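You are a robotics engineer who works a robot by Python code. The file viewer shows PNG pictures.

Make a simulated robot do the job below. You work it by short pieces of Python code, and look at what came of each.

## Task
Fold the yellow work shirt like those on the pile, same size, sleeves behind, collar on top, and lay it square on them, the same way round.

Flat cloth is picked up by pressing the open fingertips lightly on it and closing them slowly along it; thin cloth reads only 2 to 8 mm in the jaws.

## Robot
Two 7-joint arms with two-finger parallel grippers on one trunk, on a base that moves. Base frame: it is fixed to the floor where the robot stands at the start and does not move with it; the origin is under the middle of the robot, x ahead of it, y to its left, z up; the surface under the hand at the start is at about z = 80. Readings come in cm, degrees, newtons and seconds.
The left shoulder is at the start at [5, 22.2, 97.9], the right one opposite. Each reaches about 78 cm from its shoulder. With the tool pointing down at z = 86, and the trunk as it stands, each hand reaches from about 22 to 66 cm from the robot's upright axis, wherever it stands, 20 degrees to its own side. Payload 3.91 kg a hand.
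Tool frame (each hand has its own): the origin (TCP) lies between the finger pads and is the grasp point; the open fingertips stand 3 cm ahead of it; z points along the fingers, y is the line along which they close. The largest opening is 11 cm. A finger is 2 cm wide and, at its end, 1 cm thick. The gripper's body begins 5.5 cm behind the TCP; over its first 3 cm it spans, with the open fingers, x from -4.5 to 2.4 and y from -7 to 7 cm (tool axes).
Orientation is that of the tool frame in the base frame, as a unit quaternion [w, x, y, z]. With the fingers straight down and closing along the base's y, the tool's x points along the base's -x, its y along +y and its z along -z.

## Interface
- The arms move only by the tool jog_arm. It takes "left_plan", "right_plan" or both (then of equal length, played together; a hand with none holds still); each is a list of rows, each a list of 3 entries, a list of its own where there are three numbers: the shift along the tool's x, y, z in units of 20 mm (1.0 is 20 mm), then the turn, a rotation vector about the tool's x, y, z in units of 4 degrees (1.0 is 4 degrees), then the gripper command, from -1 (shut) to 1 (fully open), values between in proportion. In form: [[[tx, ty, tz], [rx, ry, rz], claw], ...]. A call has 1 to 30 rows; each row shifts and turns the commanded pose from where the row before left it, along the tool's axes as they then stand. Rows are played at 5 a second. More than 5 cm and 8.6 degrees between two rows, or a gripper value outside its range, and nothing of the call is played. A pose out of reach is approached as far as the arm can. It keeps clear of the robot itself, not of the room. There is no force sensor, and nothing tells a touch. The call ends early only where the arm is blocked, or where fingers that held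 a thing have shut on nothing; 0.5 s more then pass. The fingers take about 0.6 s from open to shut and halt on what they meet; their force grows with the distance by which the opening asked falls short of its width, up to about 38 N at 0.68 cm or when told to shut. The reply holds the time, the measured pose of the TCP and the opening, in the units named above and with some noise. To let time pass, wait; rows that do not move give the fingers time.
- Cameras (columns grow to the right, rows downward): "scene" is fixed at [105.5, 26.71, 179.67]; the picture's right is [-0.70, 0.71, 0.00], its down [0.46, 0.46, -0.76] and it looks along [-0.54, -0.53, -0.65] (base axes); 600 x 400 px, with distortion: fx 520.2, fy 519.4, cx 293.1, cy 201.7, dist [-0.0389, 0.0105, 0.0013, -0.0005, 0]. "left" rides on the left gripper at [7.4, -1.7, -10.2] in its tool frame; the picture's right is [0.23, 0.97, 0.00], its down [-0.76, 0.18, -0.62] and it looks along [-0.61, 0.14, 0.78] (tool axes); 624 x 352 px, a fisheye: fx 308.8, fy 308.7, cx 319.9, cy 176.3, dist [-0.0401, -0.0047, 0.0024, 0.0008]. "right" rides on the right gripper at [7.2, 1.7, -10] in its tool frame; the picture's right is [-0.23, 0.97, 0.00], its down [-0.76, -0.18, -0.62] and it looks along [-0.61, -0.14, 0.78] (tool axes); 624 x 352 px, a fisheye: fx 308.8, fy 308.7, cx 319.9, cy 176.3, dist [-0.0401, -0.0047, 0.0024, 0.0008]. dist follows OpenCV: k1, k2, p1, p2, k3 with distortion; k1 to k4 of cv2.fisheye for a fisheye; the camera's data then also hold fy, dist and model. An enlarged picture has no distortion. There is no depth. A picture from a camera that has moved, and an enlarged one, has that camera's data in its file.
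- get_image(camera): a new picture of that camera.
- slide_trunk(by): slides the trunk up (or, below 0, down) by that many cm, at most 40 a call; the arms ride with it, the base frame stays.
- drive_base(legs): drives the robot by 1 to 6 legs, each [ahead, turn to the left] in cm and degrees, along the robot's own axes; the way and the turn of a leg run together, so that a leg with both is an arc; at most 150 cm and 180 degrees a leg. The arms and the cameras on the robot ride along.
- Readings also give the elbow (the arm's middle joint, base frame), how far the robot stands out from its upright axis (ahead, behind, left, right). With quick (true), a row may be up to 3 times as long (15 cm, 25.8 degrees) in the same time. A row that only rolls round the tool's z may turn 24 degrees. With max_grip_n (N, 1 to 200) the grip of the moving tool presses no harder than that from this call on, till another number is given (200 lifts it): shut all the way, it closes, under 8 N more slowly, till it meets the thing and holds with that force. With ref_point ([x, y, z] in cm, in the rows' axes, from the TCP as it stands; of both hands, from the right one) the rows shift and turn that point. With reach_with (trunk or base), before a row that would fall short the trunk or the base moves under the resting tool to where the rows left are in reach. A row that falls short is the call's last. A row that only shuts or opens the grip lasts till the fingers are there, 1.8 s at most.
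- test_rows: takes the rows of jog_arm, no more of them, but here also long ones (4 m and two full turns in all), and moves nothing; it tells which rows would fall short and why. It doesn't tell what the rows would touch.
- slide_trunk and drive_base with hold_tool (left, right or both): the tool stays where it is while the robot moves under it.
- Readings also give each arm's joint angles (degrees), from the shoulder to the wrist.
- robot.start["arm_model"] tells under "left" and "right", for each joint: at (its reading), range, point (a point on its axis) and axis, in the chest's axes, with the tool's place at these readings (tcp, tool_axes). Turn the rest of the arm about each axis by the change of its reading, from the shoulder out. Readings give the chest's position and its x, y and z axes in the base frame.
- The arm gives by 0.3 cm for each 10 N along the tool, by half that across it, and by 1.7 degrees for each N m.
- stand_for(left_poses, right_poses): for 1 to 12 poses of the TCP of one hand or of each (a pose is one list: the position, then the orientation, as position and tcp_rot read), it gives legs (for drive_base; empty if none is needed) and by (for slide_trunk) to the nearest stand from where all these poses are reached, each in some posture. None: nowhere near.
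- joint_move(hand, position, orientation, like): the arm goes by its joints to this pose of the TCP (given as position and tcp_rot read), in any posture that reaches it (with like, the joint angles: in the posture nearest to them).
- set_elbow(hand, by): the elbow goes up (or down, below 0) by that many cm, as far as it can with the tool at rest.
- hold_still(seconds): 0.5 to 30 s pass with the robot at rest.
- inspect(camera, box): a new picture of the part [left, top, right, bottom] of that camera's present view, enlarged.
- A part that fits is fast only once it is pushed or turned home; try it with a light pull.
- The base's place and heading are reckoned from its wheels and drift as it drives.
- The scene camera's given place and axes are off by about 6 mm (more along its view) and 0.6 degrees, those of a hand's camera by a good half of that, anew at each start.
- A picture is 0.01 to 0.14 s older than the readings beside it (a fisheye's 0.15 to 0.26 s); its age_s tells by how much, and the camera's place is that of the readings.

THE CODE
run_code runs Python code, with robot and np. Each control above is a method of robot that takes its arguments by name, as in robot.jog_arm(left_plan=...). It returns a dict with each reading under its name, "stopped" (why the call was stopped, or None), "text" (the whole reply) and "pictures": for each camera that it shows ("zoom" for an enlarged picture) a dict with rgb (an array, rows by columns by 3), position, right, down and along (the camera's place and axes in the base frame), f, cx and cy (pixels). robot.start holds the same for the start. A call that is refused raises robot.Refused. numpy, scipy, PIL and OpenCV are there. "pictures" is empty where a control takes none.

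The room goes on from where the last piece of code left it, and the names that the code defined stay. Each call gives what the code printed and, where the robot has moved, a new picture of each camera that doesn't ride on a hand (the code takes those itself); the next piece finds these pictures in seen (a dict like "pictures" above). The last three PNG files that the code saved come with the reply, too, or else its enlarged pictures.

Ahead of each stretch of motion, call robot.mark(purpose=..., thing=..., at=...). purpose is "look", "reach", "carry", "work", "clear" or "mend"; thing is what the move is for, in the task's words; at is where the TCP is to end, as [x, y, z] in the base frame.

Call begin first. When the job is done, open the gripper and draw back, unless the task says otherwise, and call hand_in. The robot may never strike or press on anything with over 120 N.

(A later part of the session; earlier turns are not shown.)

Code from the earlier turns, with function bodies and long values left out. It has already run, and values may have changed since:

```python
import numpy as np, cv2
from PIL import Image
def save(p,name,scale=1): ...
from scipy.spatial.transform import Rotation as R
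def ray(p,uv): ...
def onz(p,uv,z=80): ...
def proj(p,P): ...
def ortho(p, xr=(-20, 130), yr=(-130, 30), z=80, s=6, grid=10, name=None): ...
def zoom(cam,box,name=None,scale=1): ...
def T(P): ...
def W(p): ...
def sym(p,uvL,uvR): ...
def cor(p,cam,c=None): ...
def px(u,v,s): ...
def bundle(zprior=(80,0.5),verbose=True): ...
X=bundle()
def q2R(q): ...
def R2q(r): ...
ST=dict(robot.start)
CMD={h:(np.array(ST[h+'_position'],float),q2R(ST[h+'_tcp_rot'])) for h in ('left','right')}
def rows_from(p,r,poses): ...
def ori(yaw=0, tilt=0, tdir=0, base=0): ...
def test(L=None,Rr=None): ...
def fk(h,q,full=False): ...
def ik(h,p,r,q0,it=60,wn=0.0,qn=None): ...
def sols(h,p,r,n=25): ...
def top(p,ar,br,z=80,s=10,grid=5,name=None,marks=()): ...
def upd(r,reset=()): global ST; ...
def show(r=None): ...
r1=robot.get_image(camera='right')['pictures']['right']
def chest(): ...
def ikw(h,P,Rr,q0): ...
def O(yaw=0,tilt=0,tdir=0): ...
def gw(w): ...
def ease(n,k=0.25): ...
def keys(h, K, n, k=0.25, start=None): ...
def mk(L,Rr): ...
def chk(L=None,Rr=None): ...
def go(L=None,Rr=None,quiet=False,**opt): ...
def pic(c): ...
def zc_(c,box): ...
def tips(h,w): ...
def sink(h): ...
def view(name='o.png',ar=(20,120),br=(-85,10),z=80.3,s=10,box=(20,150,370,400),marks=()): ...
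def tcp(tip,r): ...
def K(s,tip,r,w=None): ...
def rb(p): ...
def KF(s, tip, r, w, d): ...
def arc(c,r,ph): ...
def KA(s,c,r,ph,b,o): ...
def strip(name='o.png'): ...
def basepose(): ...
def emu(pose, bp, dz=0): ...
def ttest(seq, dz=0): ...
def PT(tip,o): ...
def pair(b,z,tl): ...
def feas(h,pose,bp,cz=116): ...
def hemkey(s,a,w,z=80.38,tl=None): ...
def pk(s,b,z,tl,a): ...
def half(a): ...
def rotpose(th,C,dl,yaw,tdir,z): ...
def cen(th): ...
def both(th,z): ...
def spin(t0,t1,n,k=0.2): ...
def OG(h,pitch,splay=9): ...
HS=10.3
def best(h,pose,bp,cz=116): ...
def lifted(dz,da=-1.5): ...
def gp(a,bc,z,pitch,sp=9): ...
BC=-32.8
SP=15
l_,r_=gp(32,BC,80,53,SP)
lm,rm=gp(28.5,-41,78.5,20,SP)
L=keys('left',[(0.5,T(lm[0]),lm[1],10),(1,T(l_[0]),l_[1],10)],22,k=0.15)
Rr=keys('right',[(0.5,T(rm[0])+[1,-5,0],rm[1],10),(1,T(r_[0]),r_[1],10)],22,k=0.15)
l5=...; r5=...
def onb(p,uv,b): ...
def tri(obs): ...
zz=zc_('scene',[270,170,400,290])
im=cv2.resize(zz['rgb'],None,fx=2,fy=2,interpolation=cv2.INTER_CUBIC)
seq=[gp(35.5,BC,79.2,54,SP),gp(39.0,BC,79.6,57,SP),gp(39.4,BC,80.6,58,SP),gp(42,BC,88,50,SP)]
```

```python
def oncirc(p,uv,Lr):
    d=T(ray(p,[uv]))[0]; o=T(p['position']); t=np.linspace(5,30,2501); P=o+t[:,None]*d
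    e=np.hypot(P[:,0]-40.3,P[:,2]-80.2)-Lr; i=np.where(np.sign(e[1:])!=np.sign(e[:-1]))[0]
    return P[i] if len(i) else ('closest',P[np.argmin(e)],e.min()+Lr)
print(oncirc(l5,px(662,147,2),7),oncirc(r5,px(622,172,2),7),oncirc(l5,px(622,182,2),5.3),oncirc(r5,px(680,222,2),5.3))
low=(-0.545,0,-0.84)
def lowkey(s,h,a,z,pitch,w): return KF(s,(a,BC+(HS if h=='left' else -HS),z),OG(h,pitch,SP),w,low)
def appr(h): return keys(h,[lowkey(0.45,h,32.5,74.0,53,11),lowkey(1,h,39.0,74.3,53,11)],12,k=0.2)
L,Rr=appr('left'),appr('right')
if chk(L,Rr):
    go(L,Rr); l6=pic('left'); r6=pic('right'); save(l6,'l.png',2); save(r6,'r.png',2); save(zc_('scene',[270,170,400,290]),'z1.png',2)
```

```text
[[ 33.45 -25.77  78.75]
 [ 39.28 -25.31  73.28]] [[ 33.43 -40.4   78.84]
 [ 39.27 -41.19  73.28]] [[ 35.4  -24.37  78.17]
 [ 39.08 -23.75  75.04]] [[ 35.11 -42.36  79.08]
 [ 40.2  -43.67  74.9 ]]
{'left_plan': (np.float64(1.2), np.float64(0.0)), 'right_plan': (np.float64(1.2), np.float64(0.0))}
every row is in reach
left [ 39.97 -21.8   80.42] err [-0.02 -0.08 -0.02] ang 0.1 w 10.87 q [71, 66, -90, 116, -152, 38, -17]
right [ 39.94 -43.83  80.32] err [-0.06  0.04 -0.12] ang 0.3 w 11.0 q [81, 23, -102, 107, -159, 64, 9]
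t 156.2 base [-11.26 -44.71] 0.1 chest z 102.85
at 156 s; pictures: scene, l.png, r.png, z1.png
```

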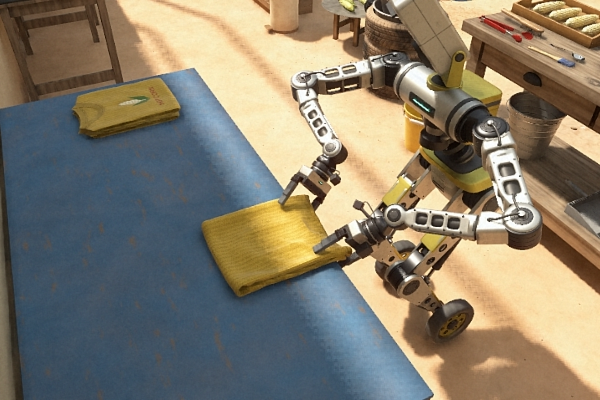

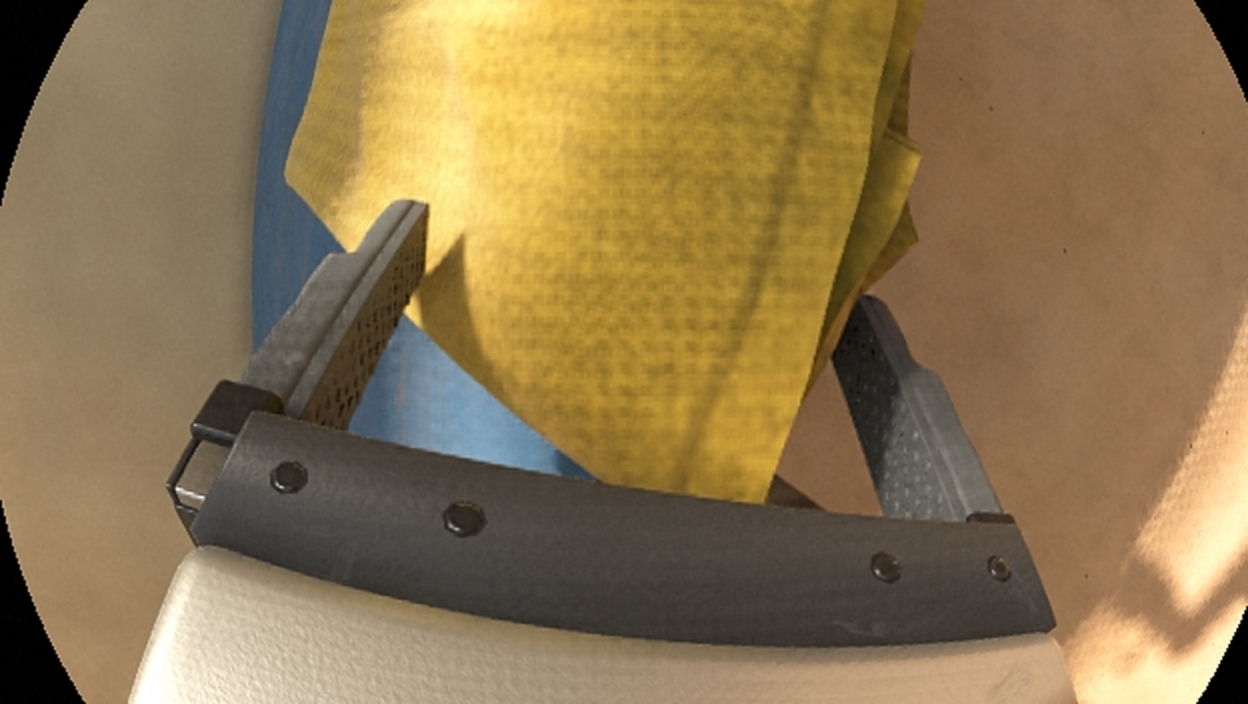

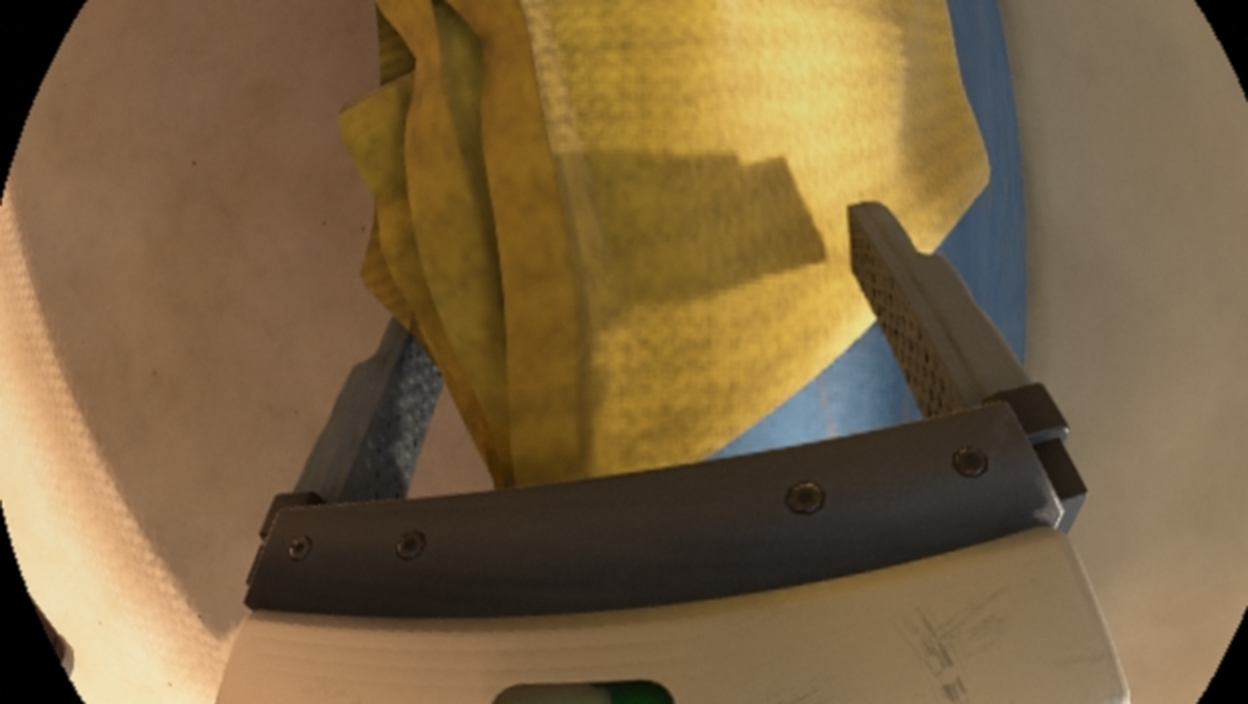

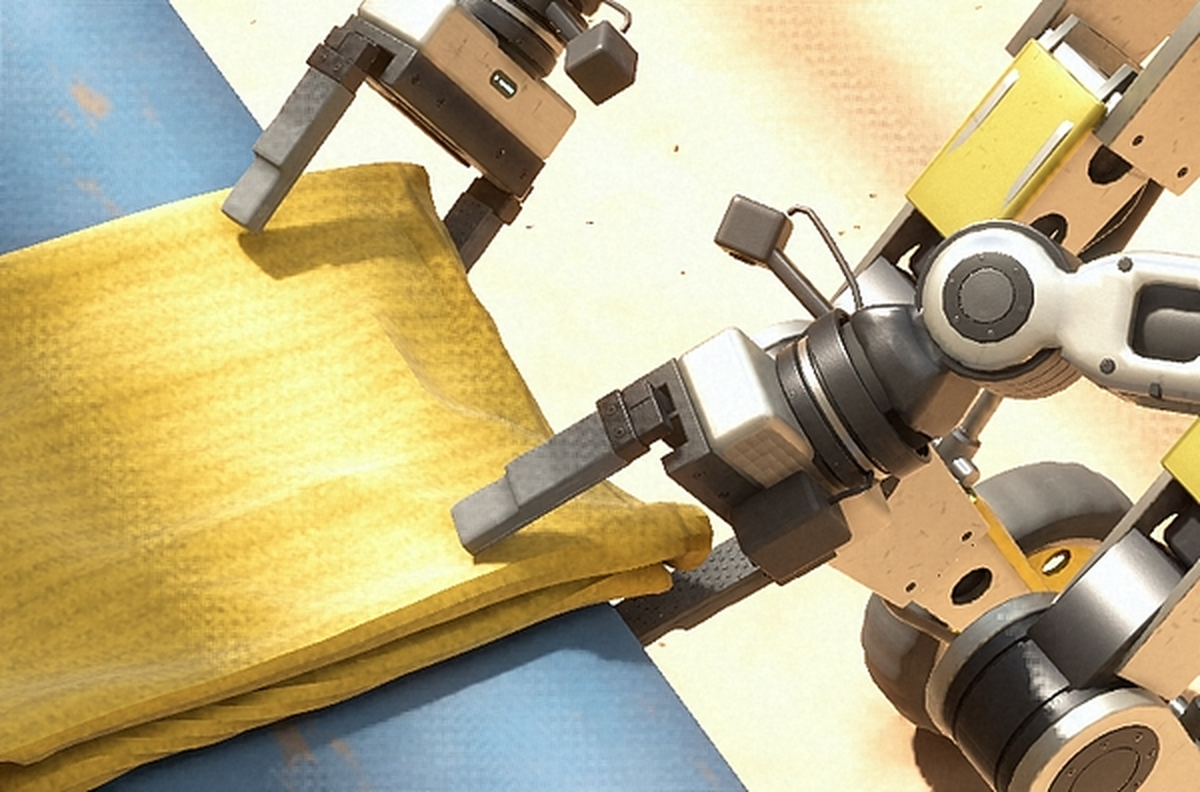

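```python
robot.mark(purpose='reach',thing='overhanging end of the folded yellow work shirt',at=gp(39.7,BC,80.6,59,SP)[0][0].tolist())
def grab(h):
    k=lowkey(1,h,39.6,80.1,59,1.1)
    return keys(h,[lowkey(0.4,h,39.0,78.5,57,8),lowkey(0.65,h,38.8,79.7,59,4.5),lowkey(0.9,h,39.55,80.1,59,1.6),k[:3]+(0,)],13,k=0)
L,Rr=grab('left'),grab('right')
if chk(L,Rr):
    go(L+L[-1:],Rr+Rr[-1:]); save(pic('left'),'l.png',2); save(pic('right'),'r.png',2); save(zc_('scene',[270,170,400,290]),'z1.png',2)
```

```text
{'left_plan': (np.float64(1.0), np.float64(0.8)), 'right_plan': (np.float64(1.0), np.float64(0.8))}
every row is in reach
left [ 37.5  -21.78  82.45] err [ 0.1  -0.06  0.39] ang 0.8 w 0.72 q [60, 70, -80, 124, -165, 40, -13]
right [ 37.5  -43.86  82.27] err [0.1  0.01 0.21] ang 0.5 w 0.81 q [93, 20, -116, 114, -164, 69, 24]
t 159.2 base [-11.26 -44.71] 0.1 chest z 102.84
at 159 s; pictures: scene, l.png, r.png, z1.png
```

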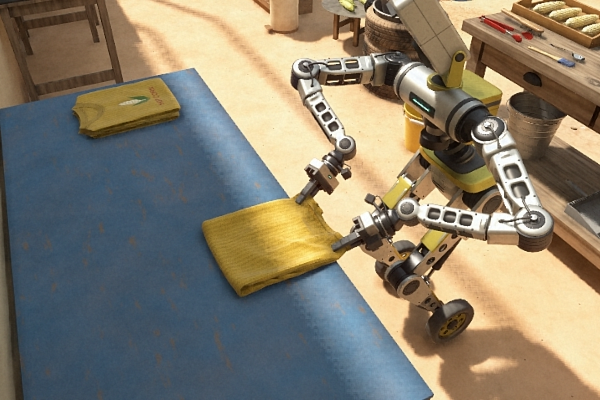

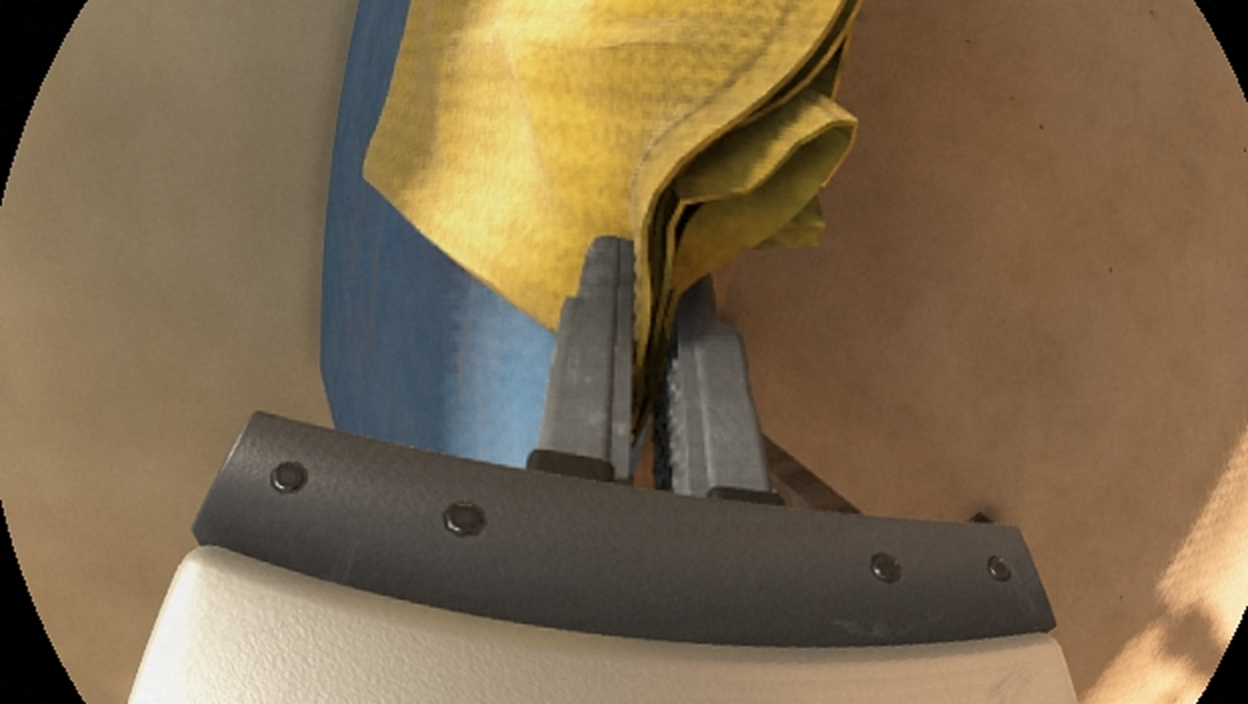

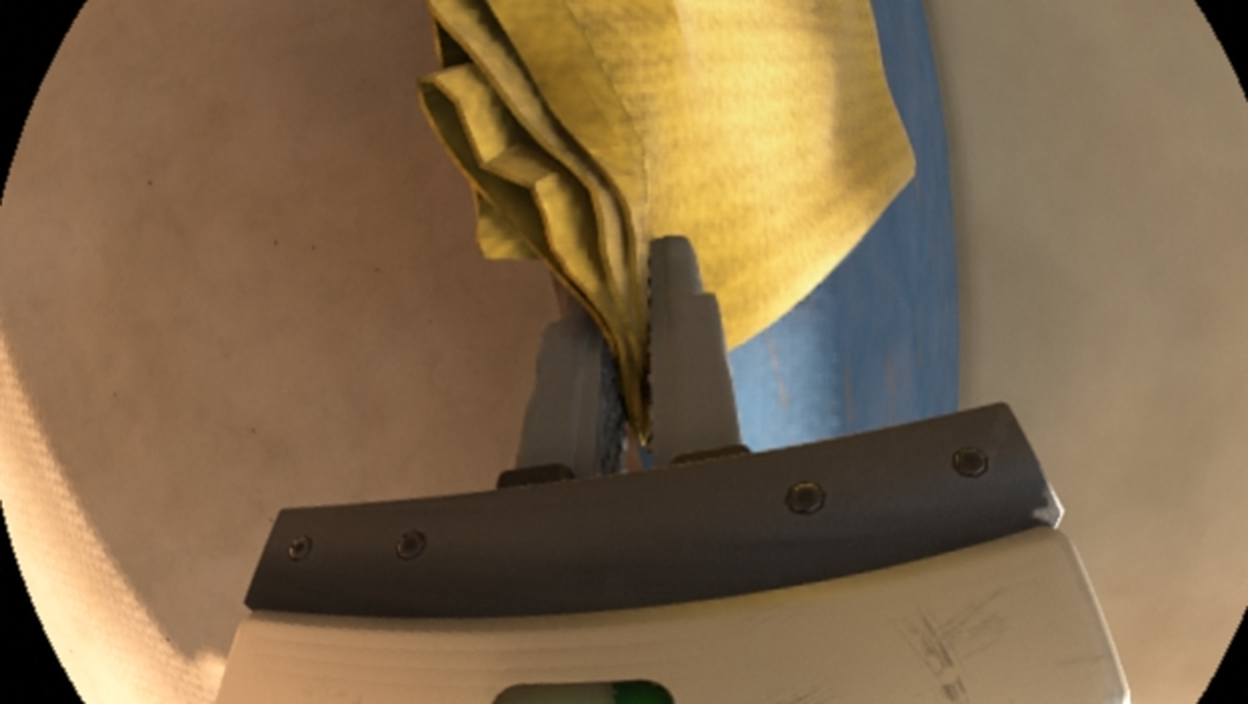

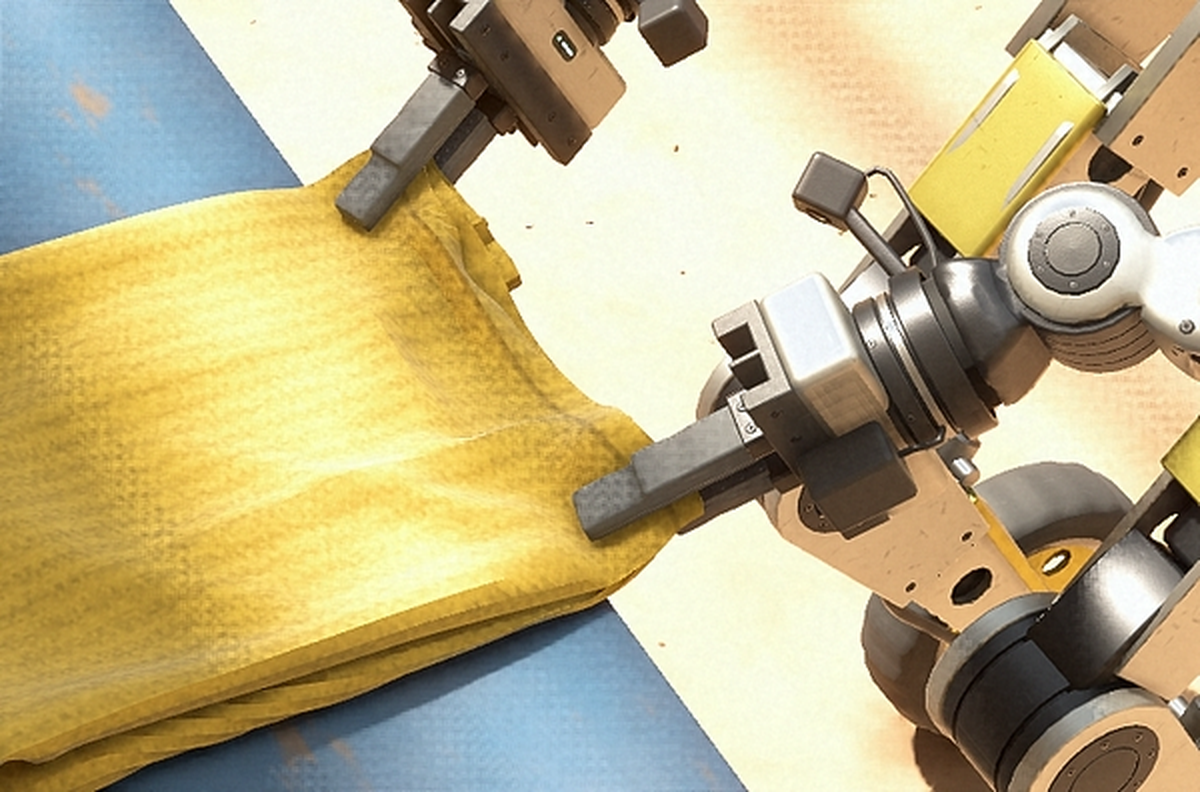

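```python
robot.mark(purpose='carry',thing='folded yellow work shirt',at=W([45,-22,108]).tolist())
def gk(s,h,a,bc,z,pitch,hs,sp=SP): return K(s,(a,bc+(hs if h=='left' else -hs),z),OG(h,pitch,sp))
def up1(h): return keys(h,[gk(0.2,h,40.3,BC,83,54,10.35),gk(1,h,44.5,BC,92,22,10.55)],13,k=0.2)
L,Rr=up1('left'),up1('right')
if chk(L,Rr):
    go(L,Rr); save(pic('left'),'l.png',2); save(pic('right'),'r.png',2); save(zc_('scene',[200,130,400,300]),'z1.png',2)
```

```text
{'left_plan': (np.float64(1.3), np.float64(3.6)), 'right_plan': (np.float64(1.3), np.float64(3.6))}
every row is in reach
left [ 43.43 -21.56  94.62] err [ 0.01 -0.09 -0.07] ang 0.1 w 0.67 q [92, 50, -76, 90, -90, 79, -53]
right [ 43.41 -44.05  94.54] err [-0.01  0.07 -0.15] ang 0.4 w 0.77 q [108, 18, -99, 81, -86, 66, -28]
t 162.4 base [-11.26 -44.71] 0.1 chest z 102.83
at 163 s; pictures: scene, l.png, r.png, z1.png
```

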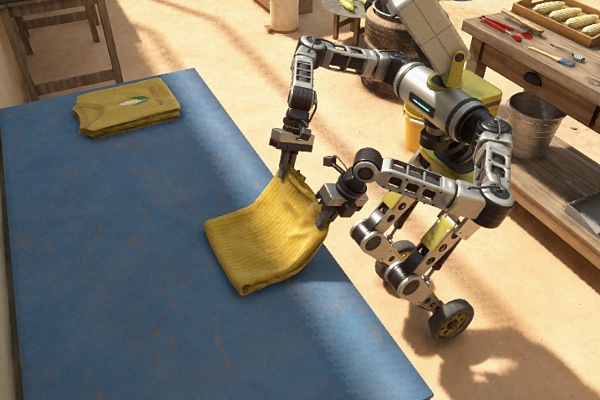

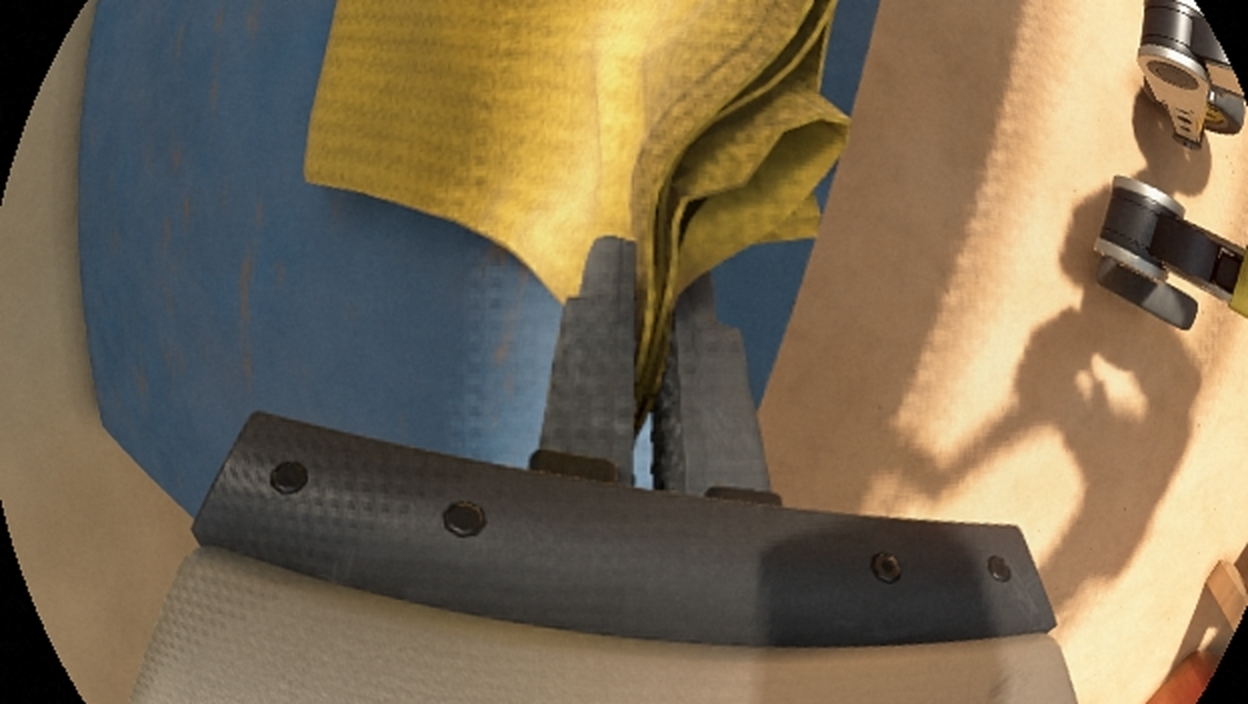

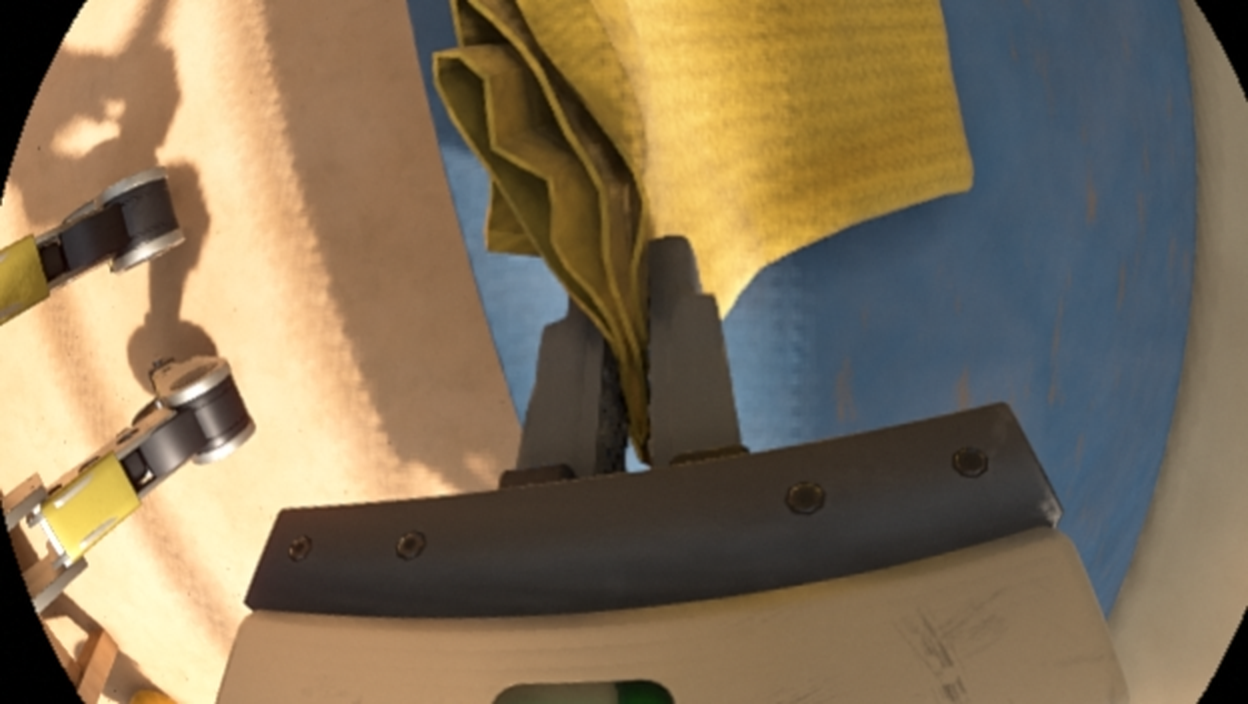

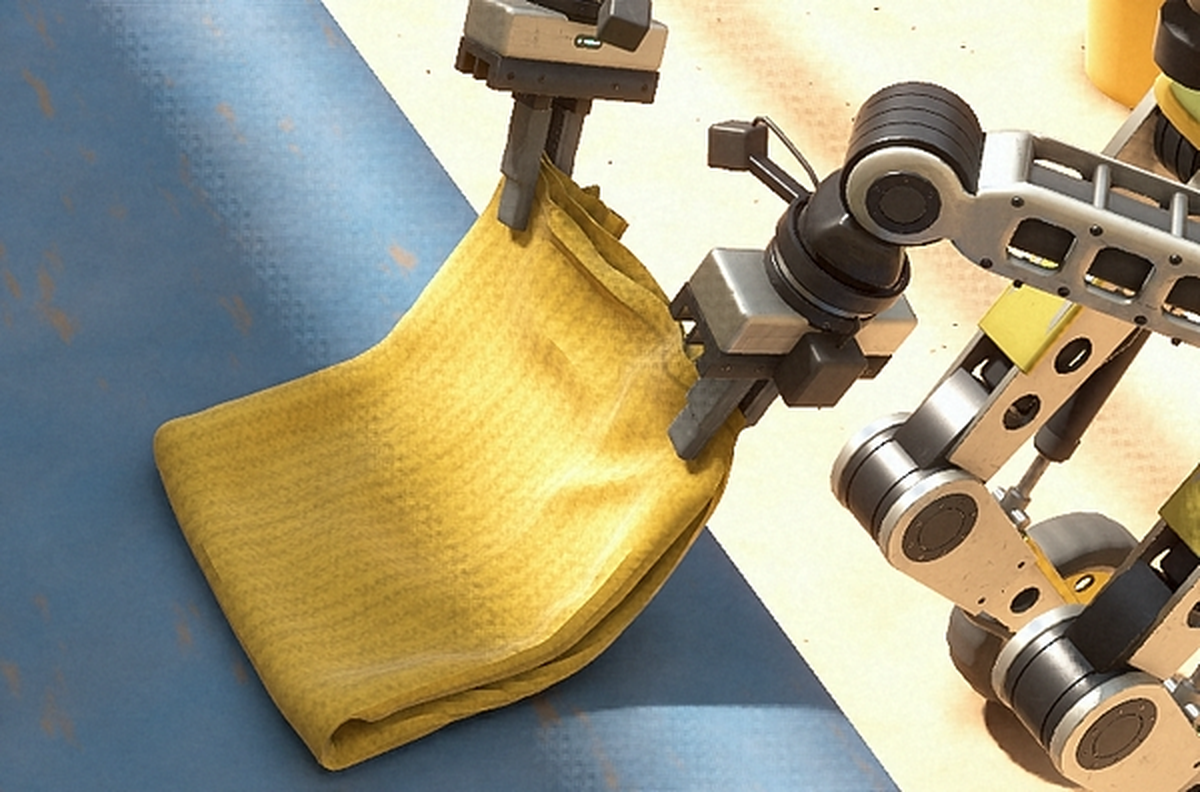

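```python
def up2(h): return keys(h,[gk(1,h,45.5,BC,100,10,10.9,21)],10,k=0.2)
L,Rr=up2('left'),up2('right')
if chk(L,Rr):
    go(L,Rr); save(pic('left'),'l.png',2); save(pic('right'),'r.png',2); save(zc_('scene',[200,110,400,300]),'z1.png',2)
```

```text
{'left_plan': (np.float64(1.0), np.float64(1.6)), 'right_plan': (np.float64(1.0), np.float64(1.6))}
every row is in reach
left [ 45.06 -20.89 102.66] err [ 0.04 -0.06 -0.1 ] ang 0.2 w 0.67 q [101, 38, -73, 62, -78, 97, -63]
right [ 45.05 -44.66 102.57] err [ 0.04  0.11 -0.19] ang 0.1 w 0.77 q [109, 11, -90, 56, -69, 82, -45]
t 165.6 base [-11.26 -44.71] 0.1 chest z 102.83
at 166 s; pictures: scene, l.png, r.png, z1.png
```

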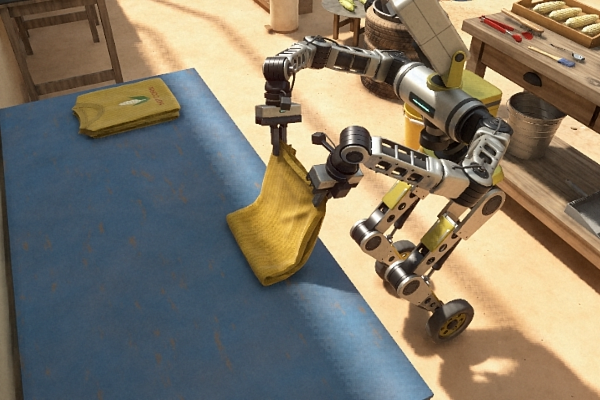

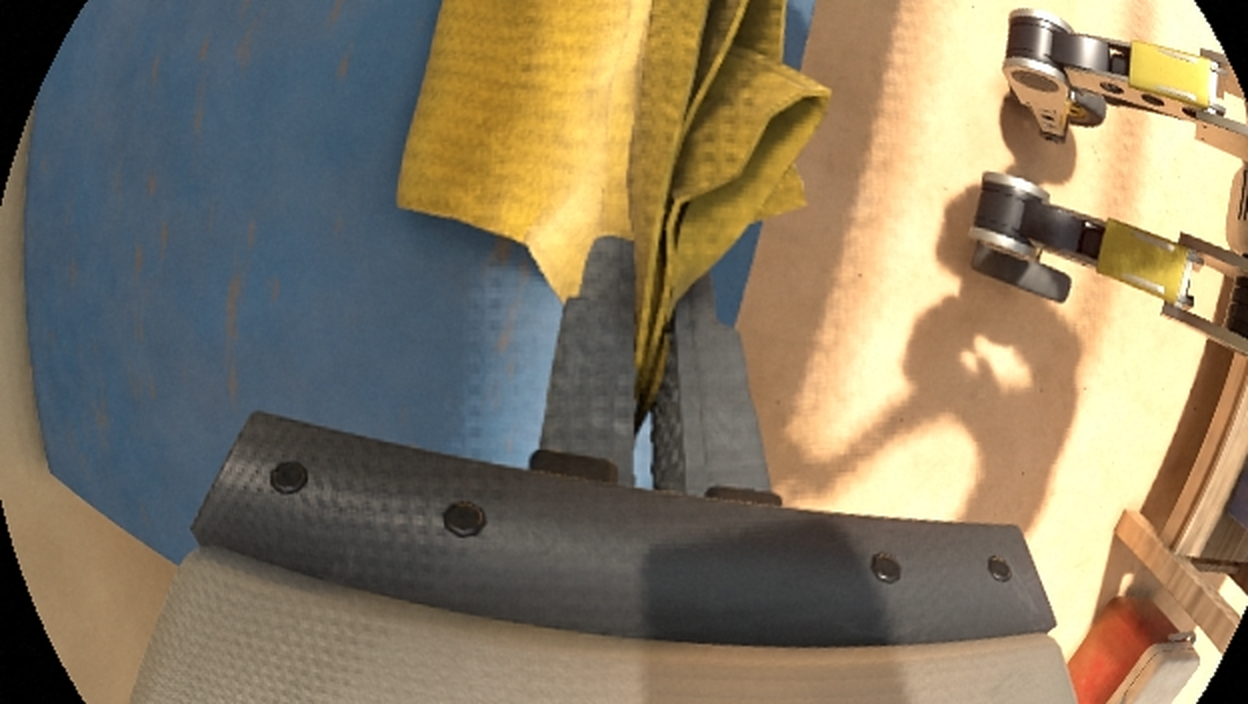

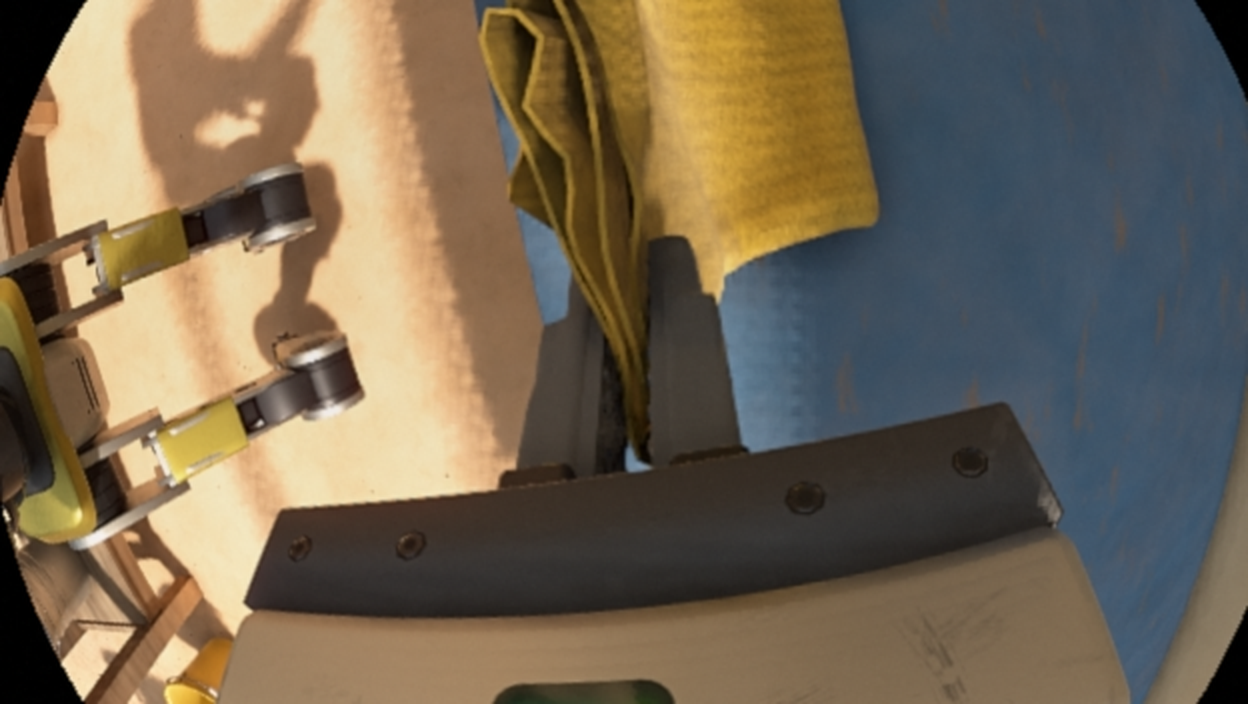

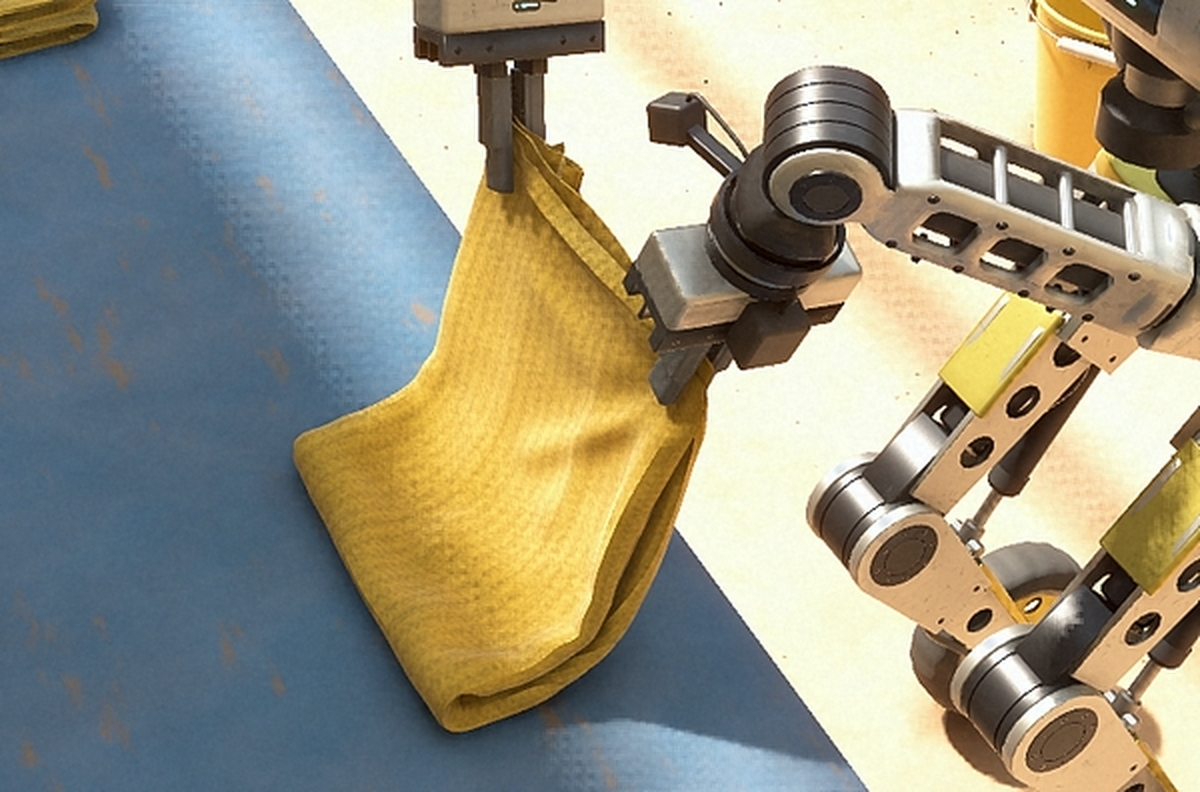

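```python
robot.mark(purpose='carry',thing='folded yellow work shirt',at=(CMD['left'][0]+[0,0,19]).tolist())
r=robot.slide_trunk(by=19); upd(r); 
for h in CMD: CMD[h]=(CMD[h][0]+[0,0,r['chest position'][2]-102.83],CMD[h][1])
show()
print('neighbour foot',T(onz(cor(r1,'right'),[px(138,285,2),px(36,348,2)],0)))
zz=zc_('scene',[200,40,400,300]); save(zz,'z1.png',2); save(pic('left'),'l.png',2); save(pic('right'),'r.png',2)
```

```text
left [ 45.09 -20.95 121.51] err [ 0.08 -0.13 -0.25] ang 0.2 w 0.67 q [101, 38, -73, 63, -78, 97, -63]
right [ 45.05 -44.69 121.5 ] err [ 0.04  0.08 -0.26] ang 0.1 w 0.77 q [110, 11, -90, 56, -68, 82, -45]
t 168.7 base [-11.26 -44.71] 0.1 chest z 121.83
neighbour foot [[  57.76 -269.45    0.  ]
 [  57.41 -383.83    0.  ]]
at 170 s; pictures: scene, z1.png, l.png, r.png
```

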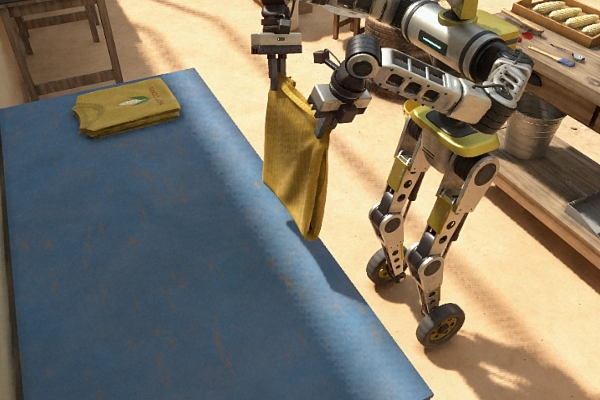

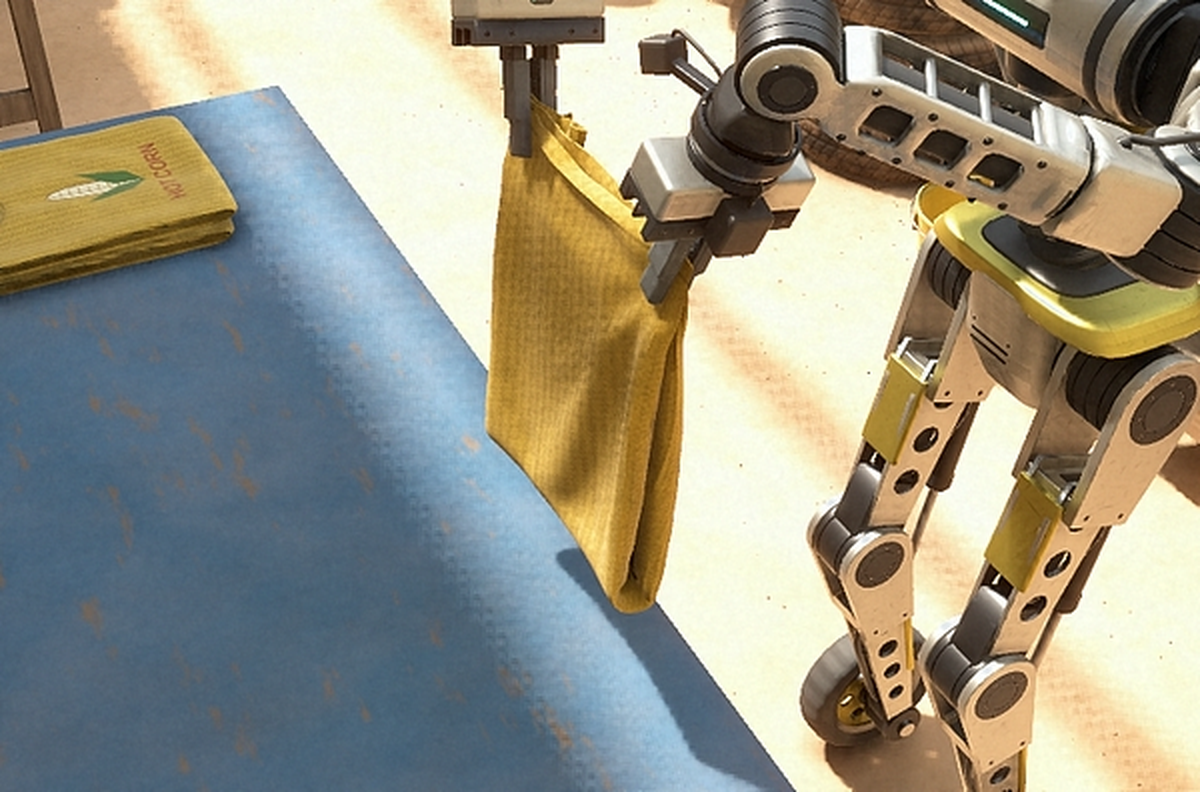

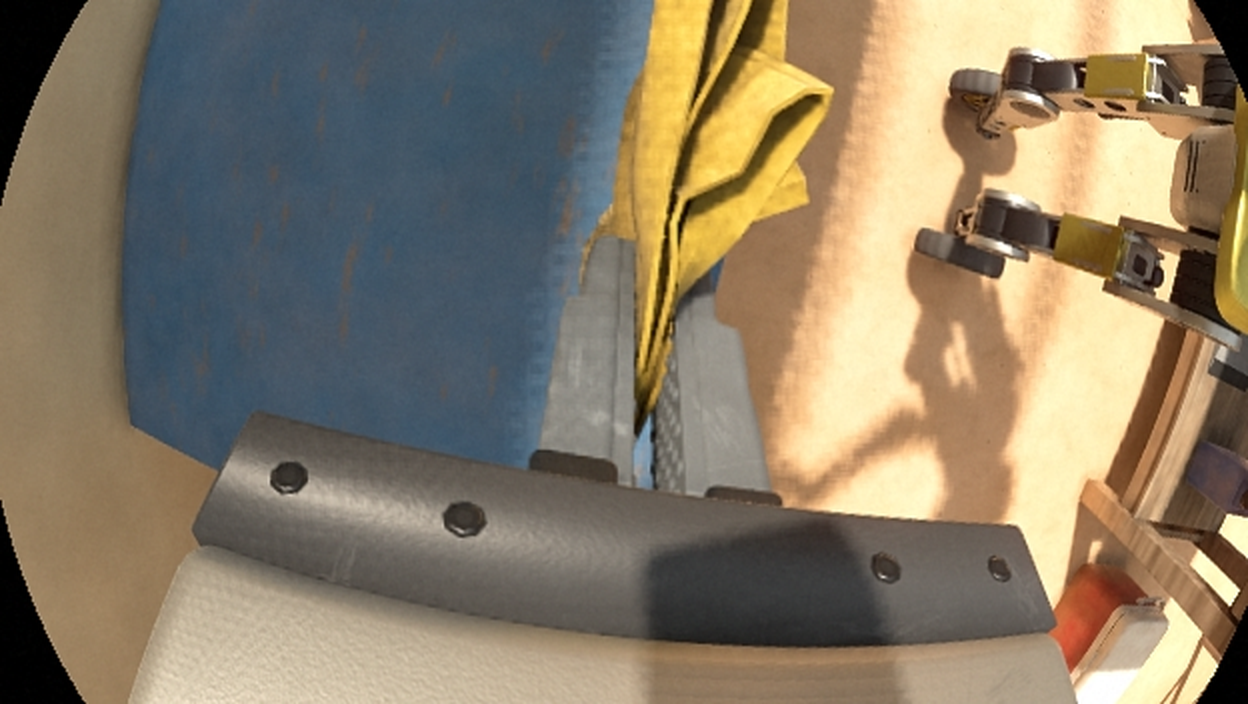

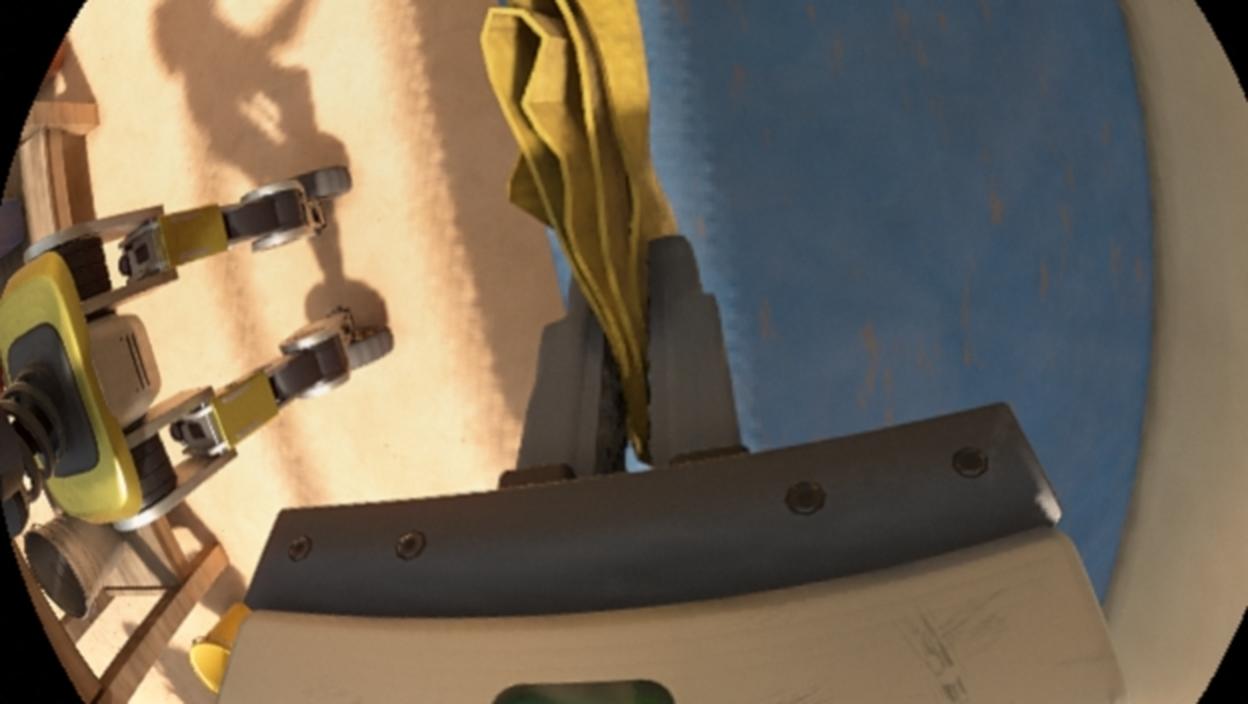

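```python
def ona(p,uv,a):
    d=T(ray(p,uv)); o=T(p['position']); return o+d*((a-o[0])/d[:,0:1])
print('bottom L',onb(zz,[px(632,612,2)],-19.3),'bottom R',onb(zz,[px(488,432,2)],-46.3))
HS=10.9; SP=21
a0,b0,_=basepose()
def hold(h): return keys(h,[gk(1,h,a0+29,b0-9.4,119,12,HS,SP)],16,k=0.35)
L,Rr=hold('left'),hold('right'); ok=chk(L,Rr)
for bp,pt in [((31.5,-109.5,0),-16),((31.5,-109.5,0),-20),((30,-110.5,2),-14)]:
    seq=[gp(a0+29,b0-9.4,119,12,SP)]
    ex=[gp(58,-118.9,115,12,SP),gp(62,-118.9,110.5,10,SP),gp(72,-118.9,100.5,0,SP),gp(85.5,-118.9,87,pt,SP)]
    print(bp,pt,robot.test_rows(**mk([seq[0][0]+(-1,)]+[emu(e[0],bp) for e in ex],[seq[0][1]+(-1,)]+[emu(e[1],bp) for e in ex]))['text'])
```

```text
bottom L [[ 48.02 -19.3   90.85]] bottom R [[ 49.   -46.3   90.11]]
{'left_plan': (np.float64(2.9), np.float64(0.2)), 'right_plan': (np.float64(2.9), np.float64(0.2))}
every row is in reach
(31.5, -109.5, 0) -16 every row is in reach
(31.5, -109.5, 0) -20 left hand would fall short: row 5 (row 5: the arm is stretched; short by 1.1 cm and 1.0 degrees; the last pose is in reach with the trunk moved by -5.0 cm; with reach_with the robot looks for a place from which the rows are in reach)
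(30, -110.5, 2) -14 left hand would fall short: row 5 (row 5: the arm is stretched; short by 1.0 cm and 1.0 degrees; the last pose is in reach with the trunk moved by -5.0 cm; with reach_with the robot looks for a place from which the rows are in reach)
at 170 s; pictures: scene
```

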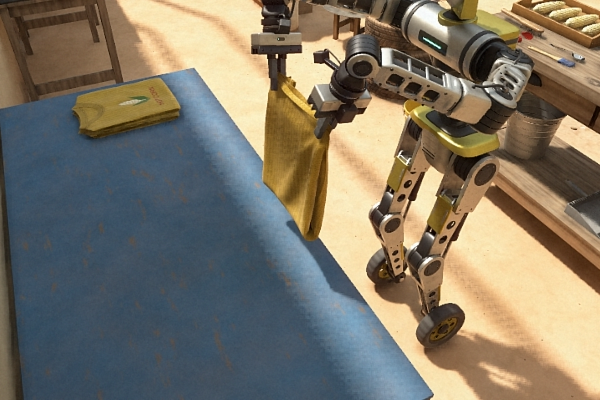

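```python
robot.mark(purpose='carry',thing='folded yellow work shirt, to the pile',at=W([58,-108,122]).tolist())
go(L,Rr,quiet=True)
def drive(legs,**kw):
    x0,y0,h0=ST['robot x, y, heading']; r=robot.drive_base(legs=legs,**kw); x1,y1,h1=r['robot x, y, heading']
    Rz=R.from_euler('z',h1-h0,degrees=True)
    for h in CMD: CMD[h]=(Rz.apply(CMD[h][0]-[x0,y0,0])+[x1,y1,0],Rz*CMD[h][1])
    upd(r); show(); return r
r=drive([[0,-75],[57.9,0],[15.7,75]])
l7=pic('left'); r7=pic('right'); save(r7,'r.png',2)
top(r7,(30,100),(-150,-85),z=80,s=12,name='o.png',marks=[T(X[k]) for k in X]); save(zc_('scene',[50,0,350,200]),'z1.png',2)
```

```text
left [  41.33 -110.26  121.53] err [-0.16 -0.35 -0.21] ang 0.3 w 0.65 q [110, 32, -69, 127, -72, 85, 9]
right [  39.49 -133.98  121.54] err [-0.04 -0.2  -0.2 ] ang 0.4 w 0.74 q [121, 78, -79, 133, -56, 90, -29]
t 183.3 base [  12.96 -110.15] -4.6 chest z 121.75
at 184 s; pictures: scene, r.png, o.png, z1.png
```

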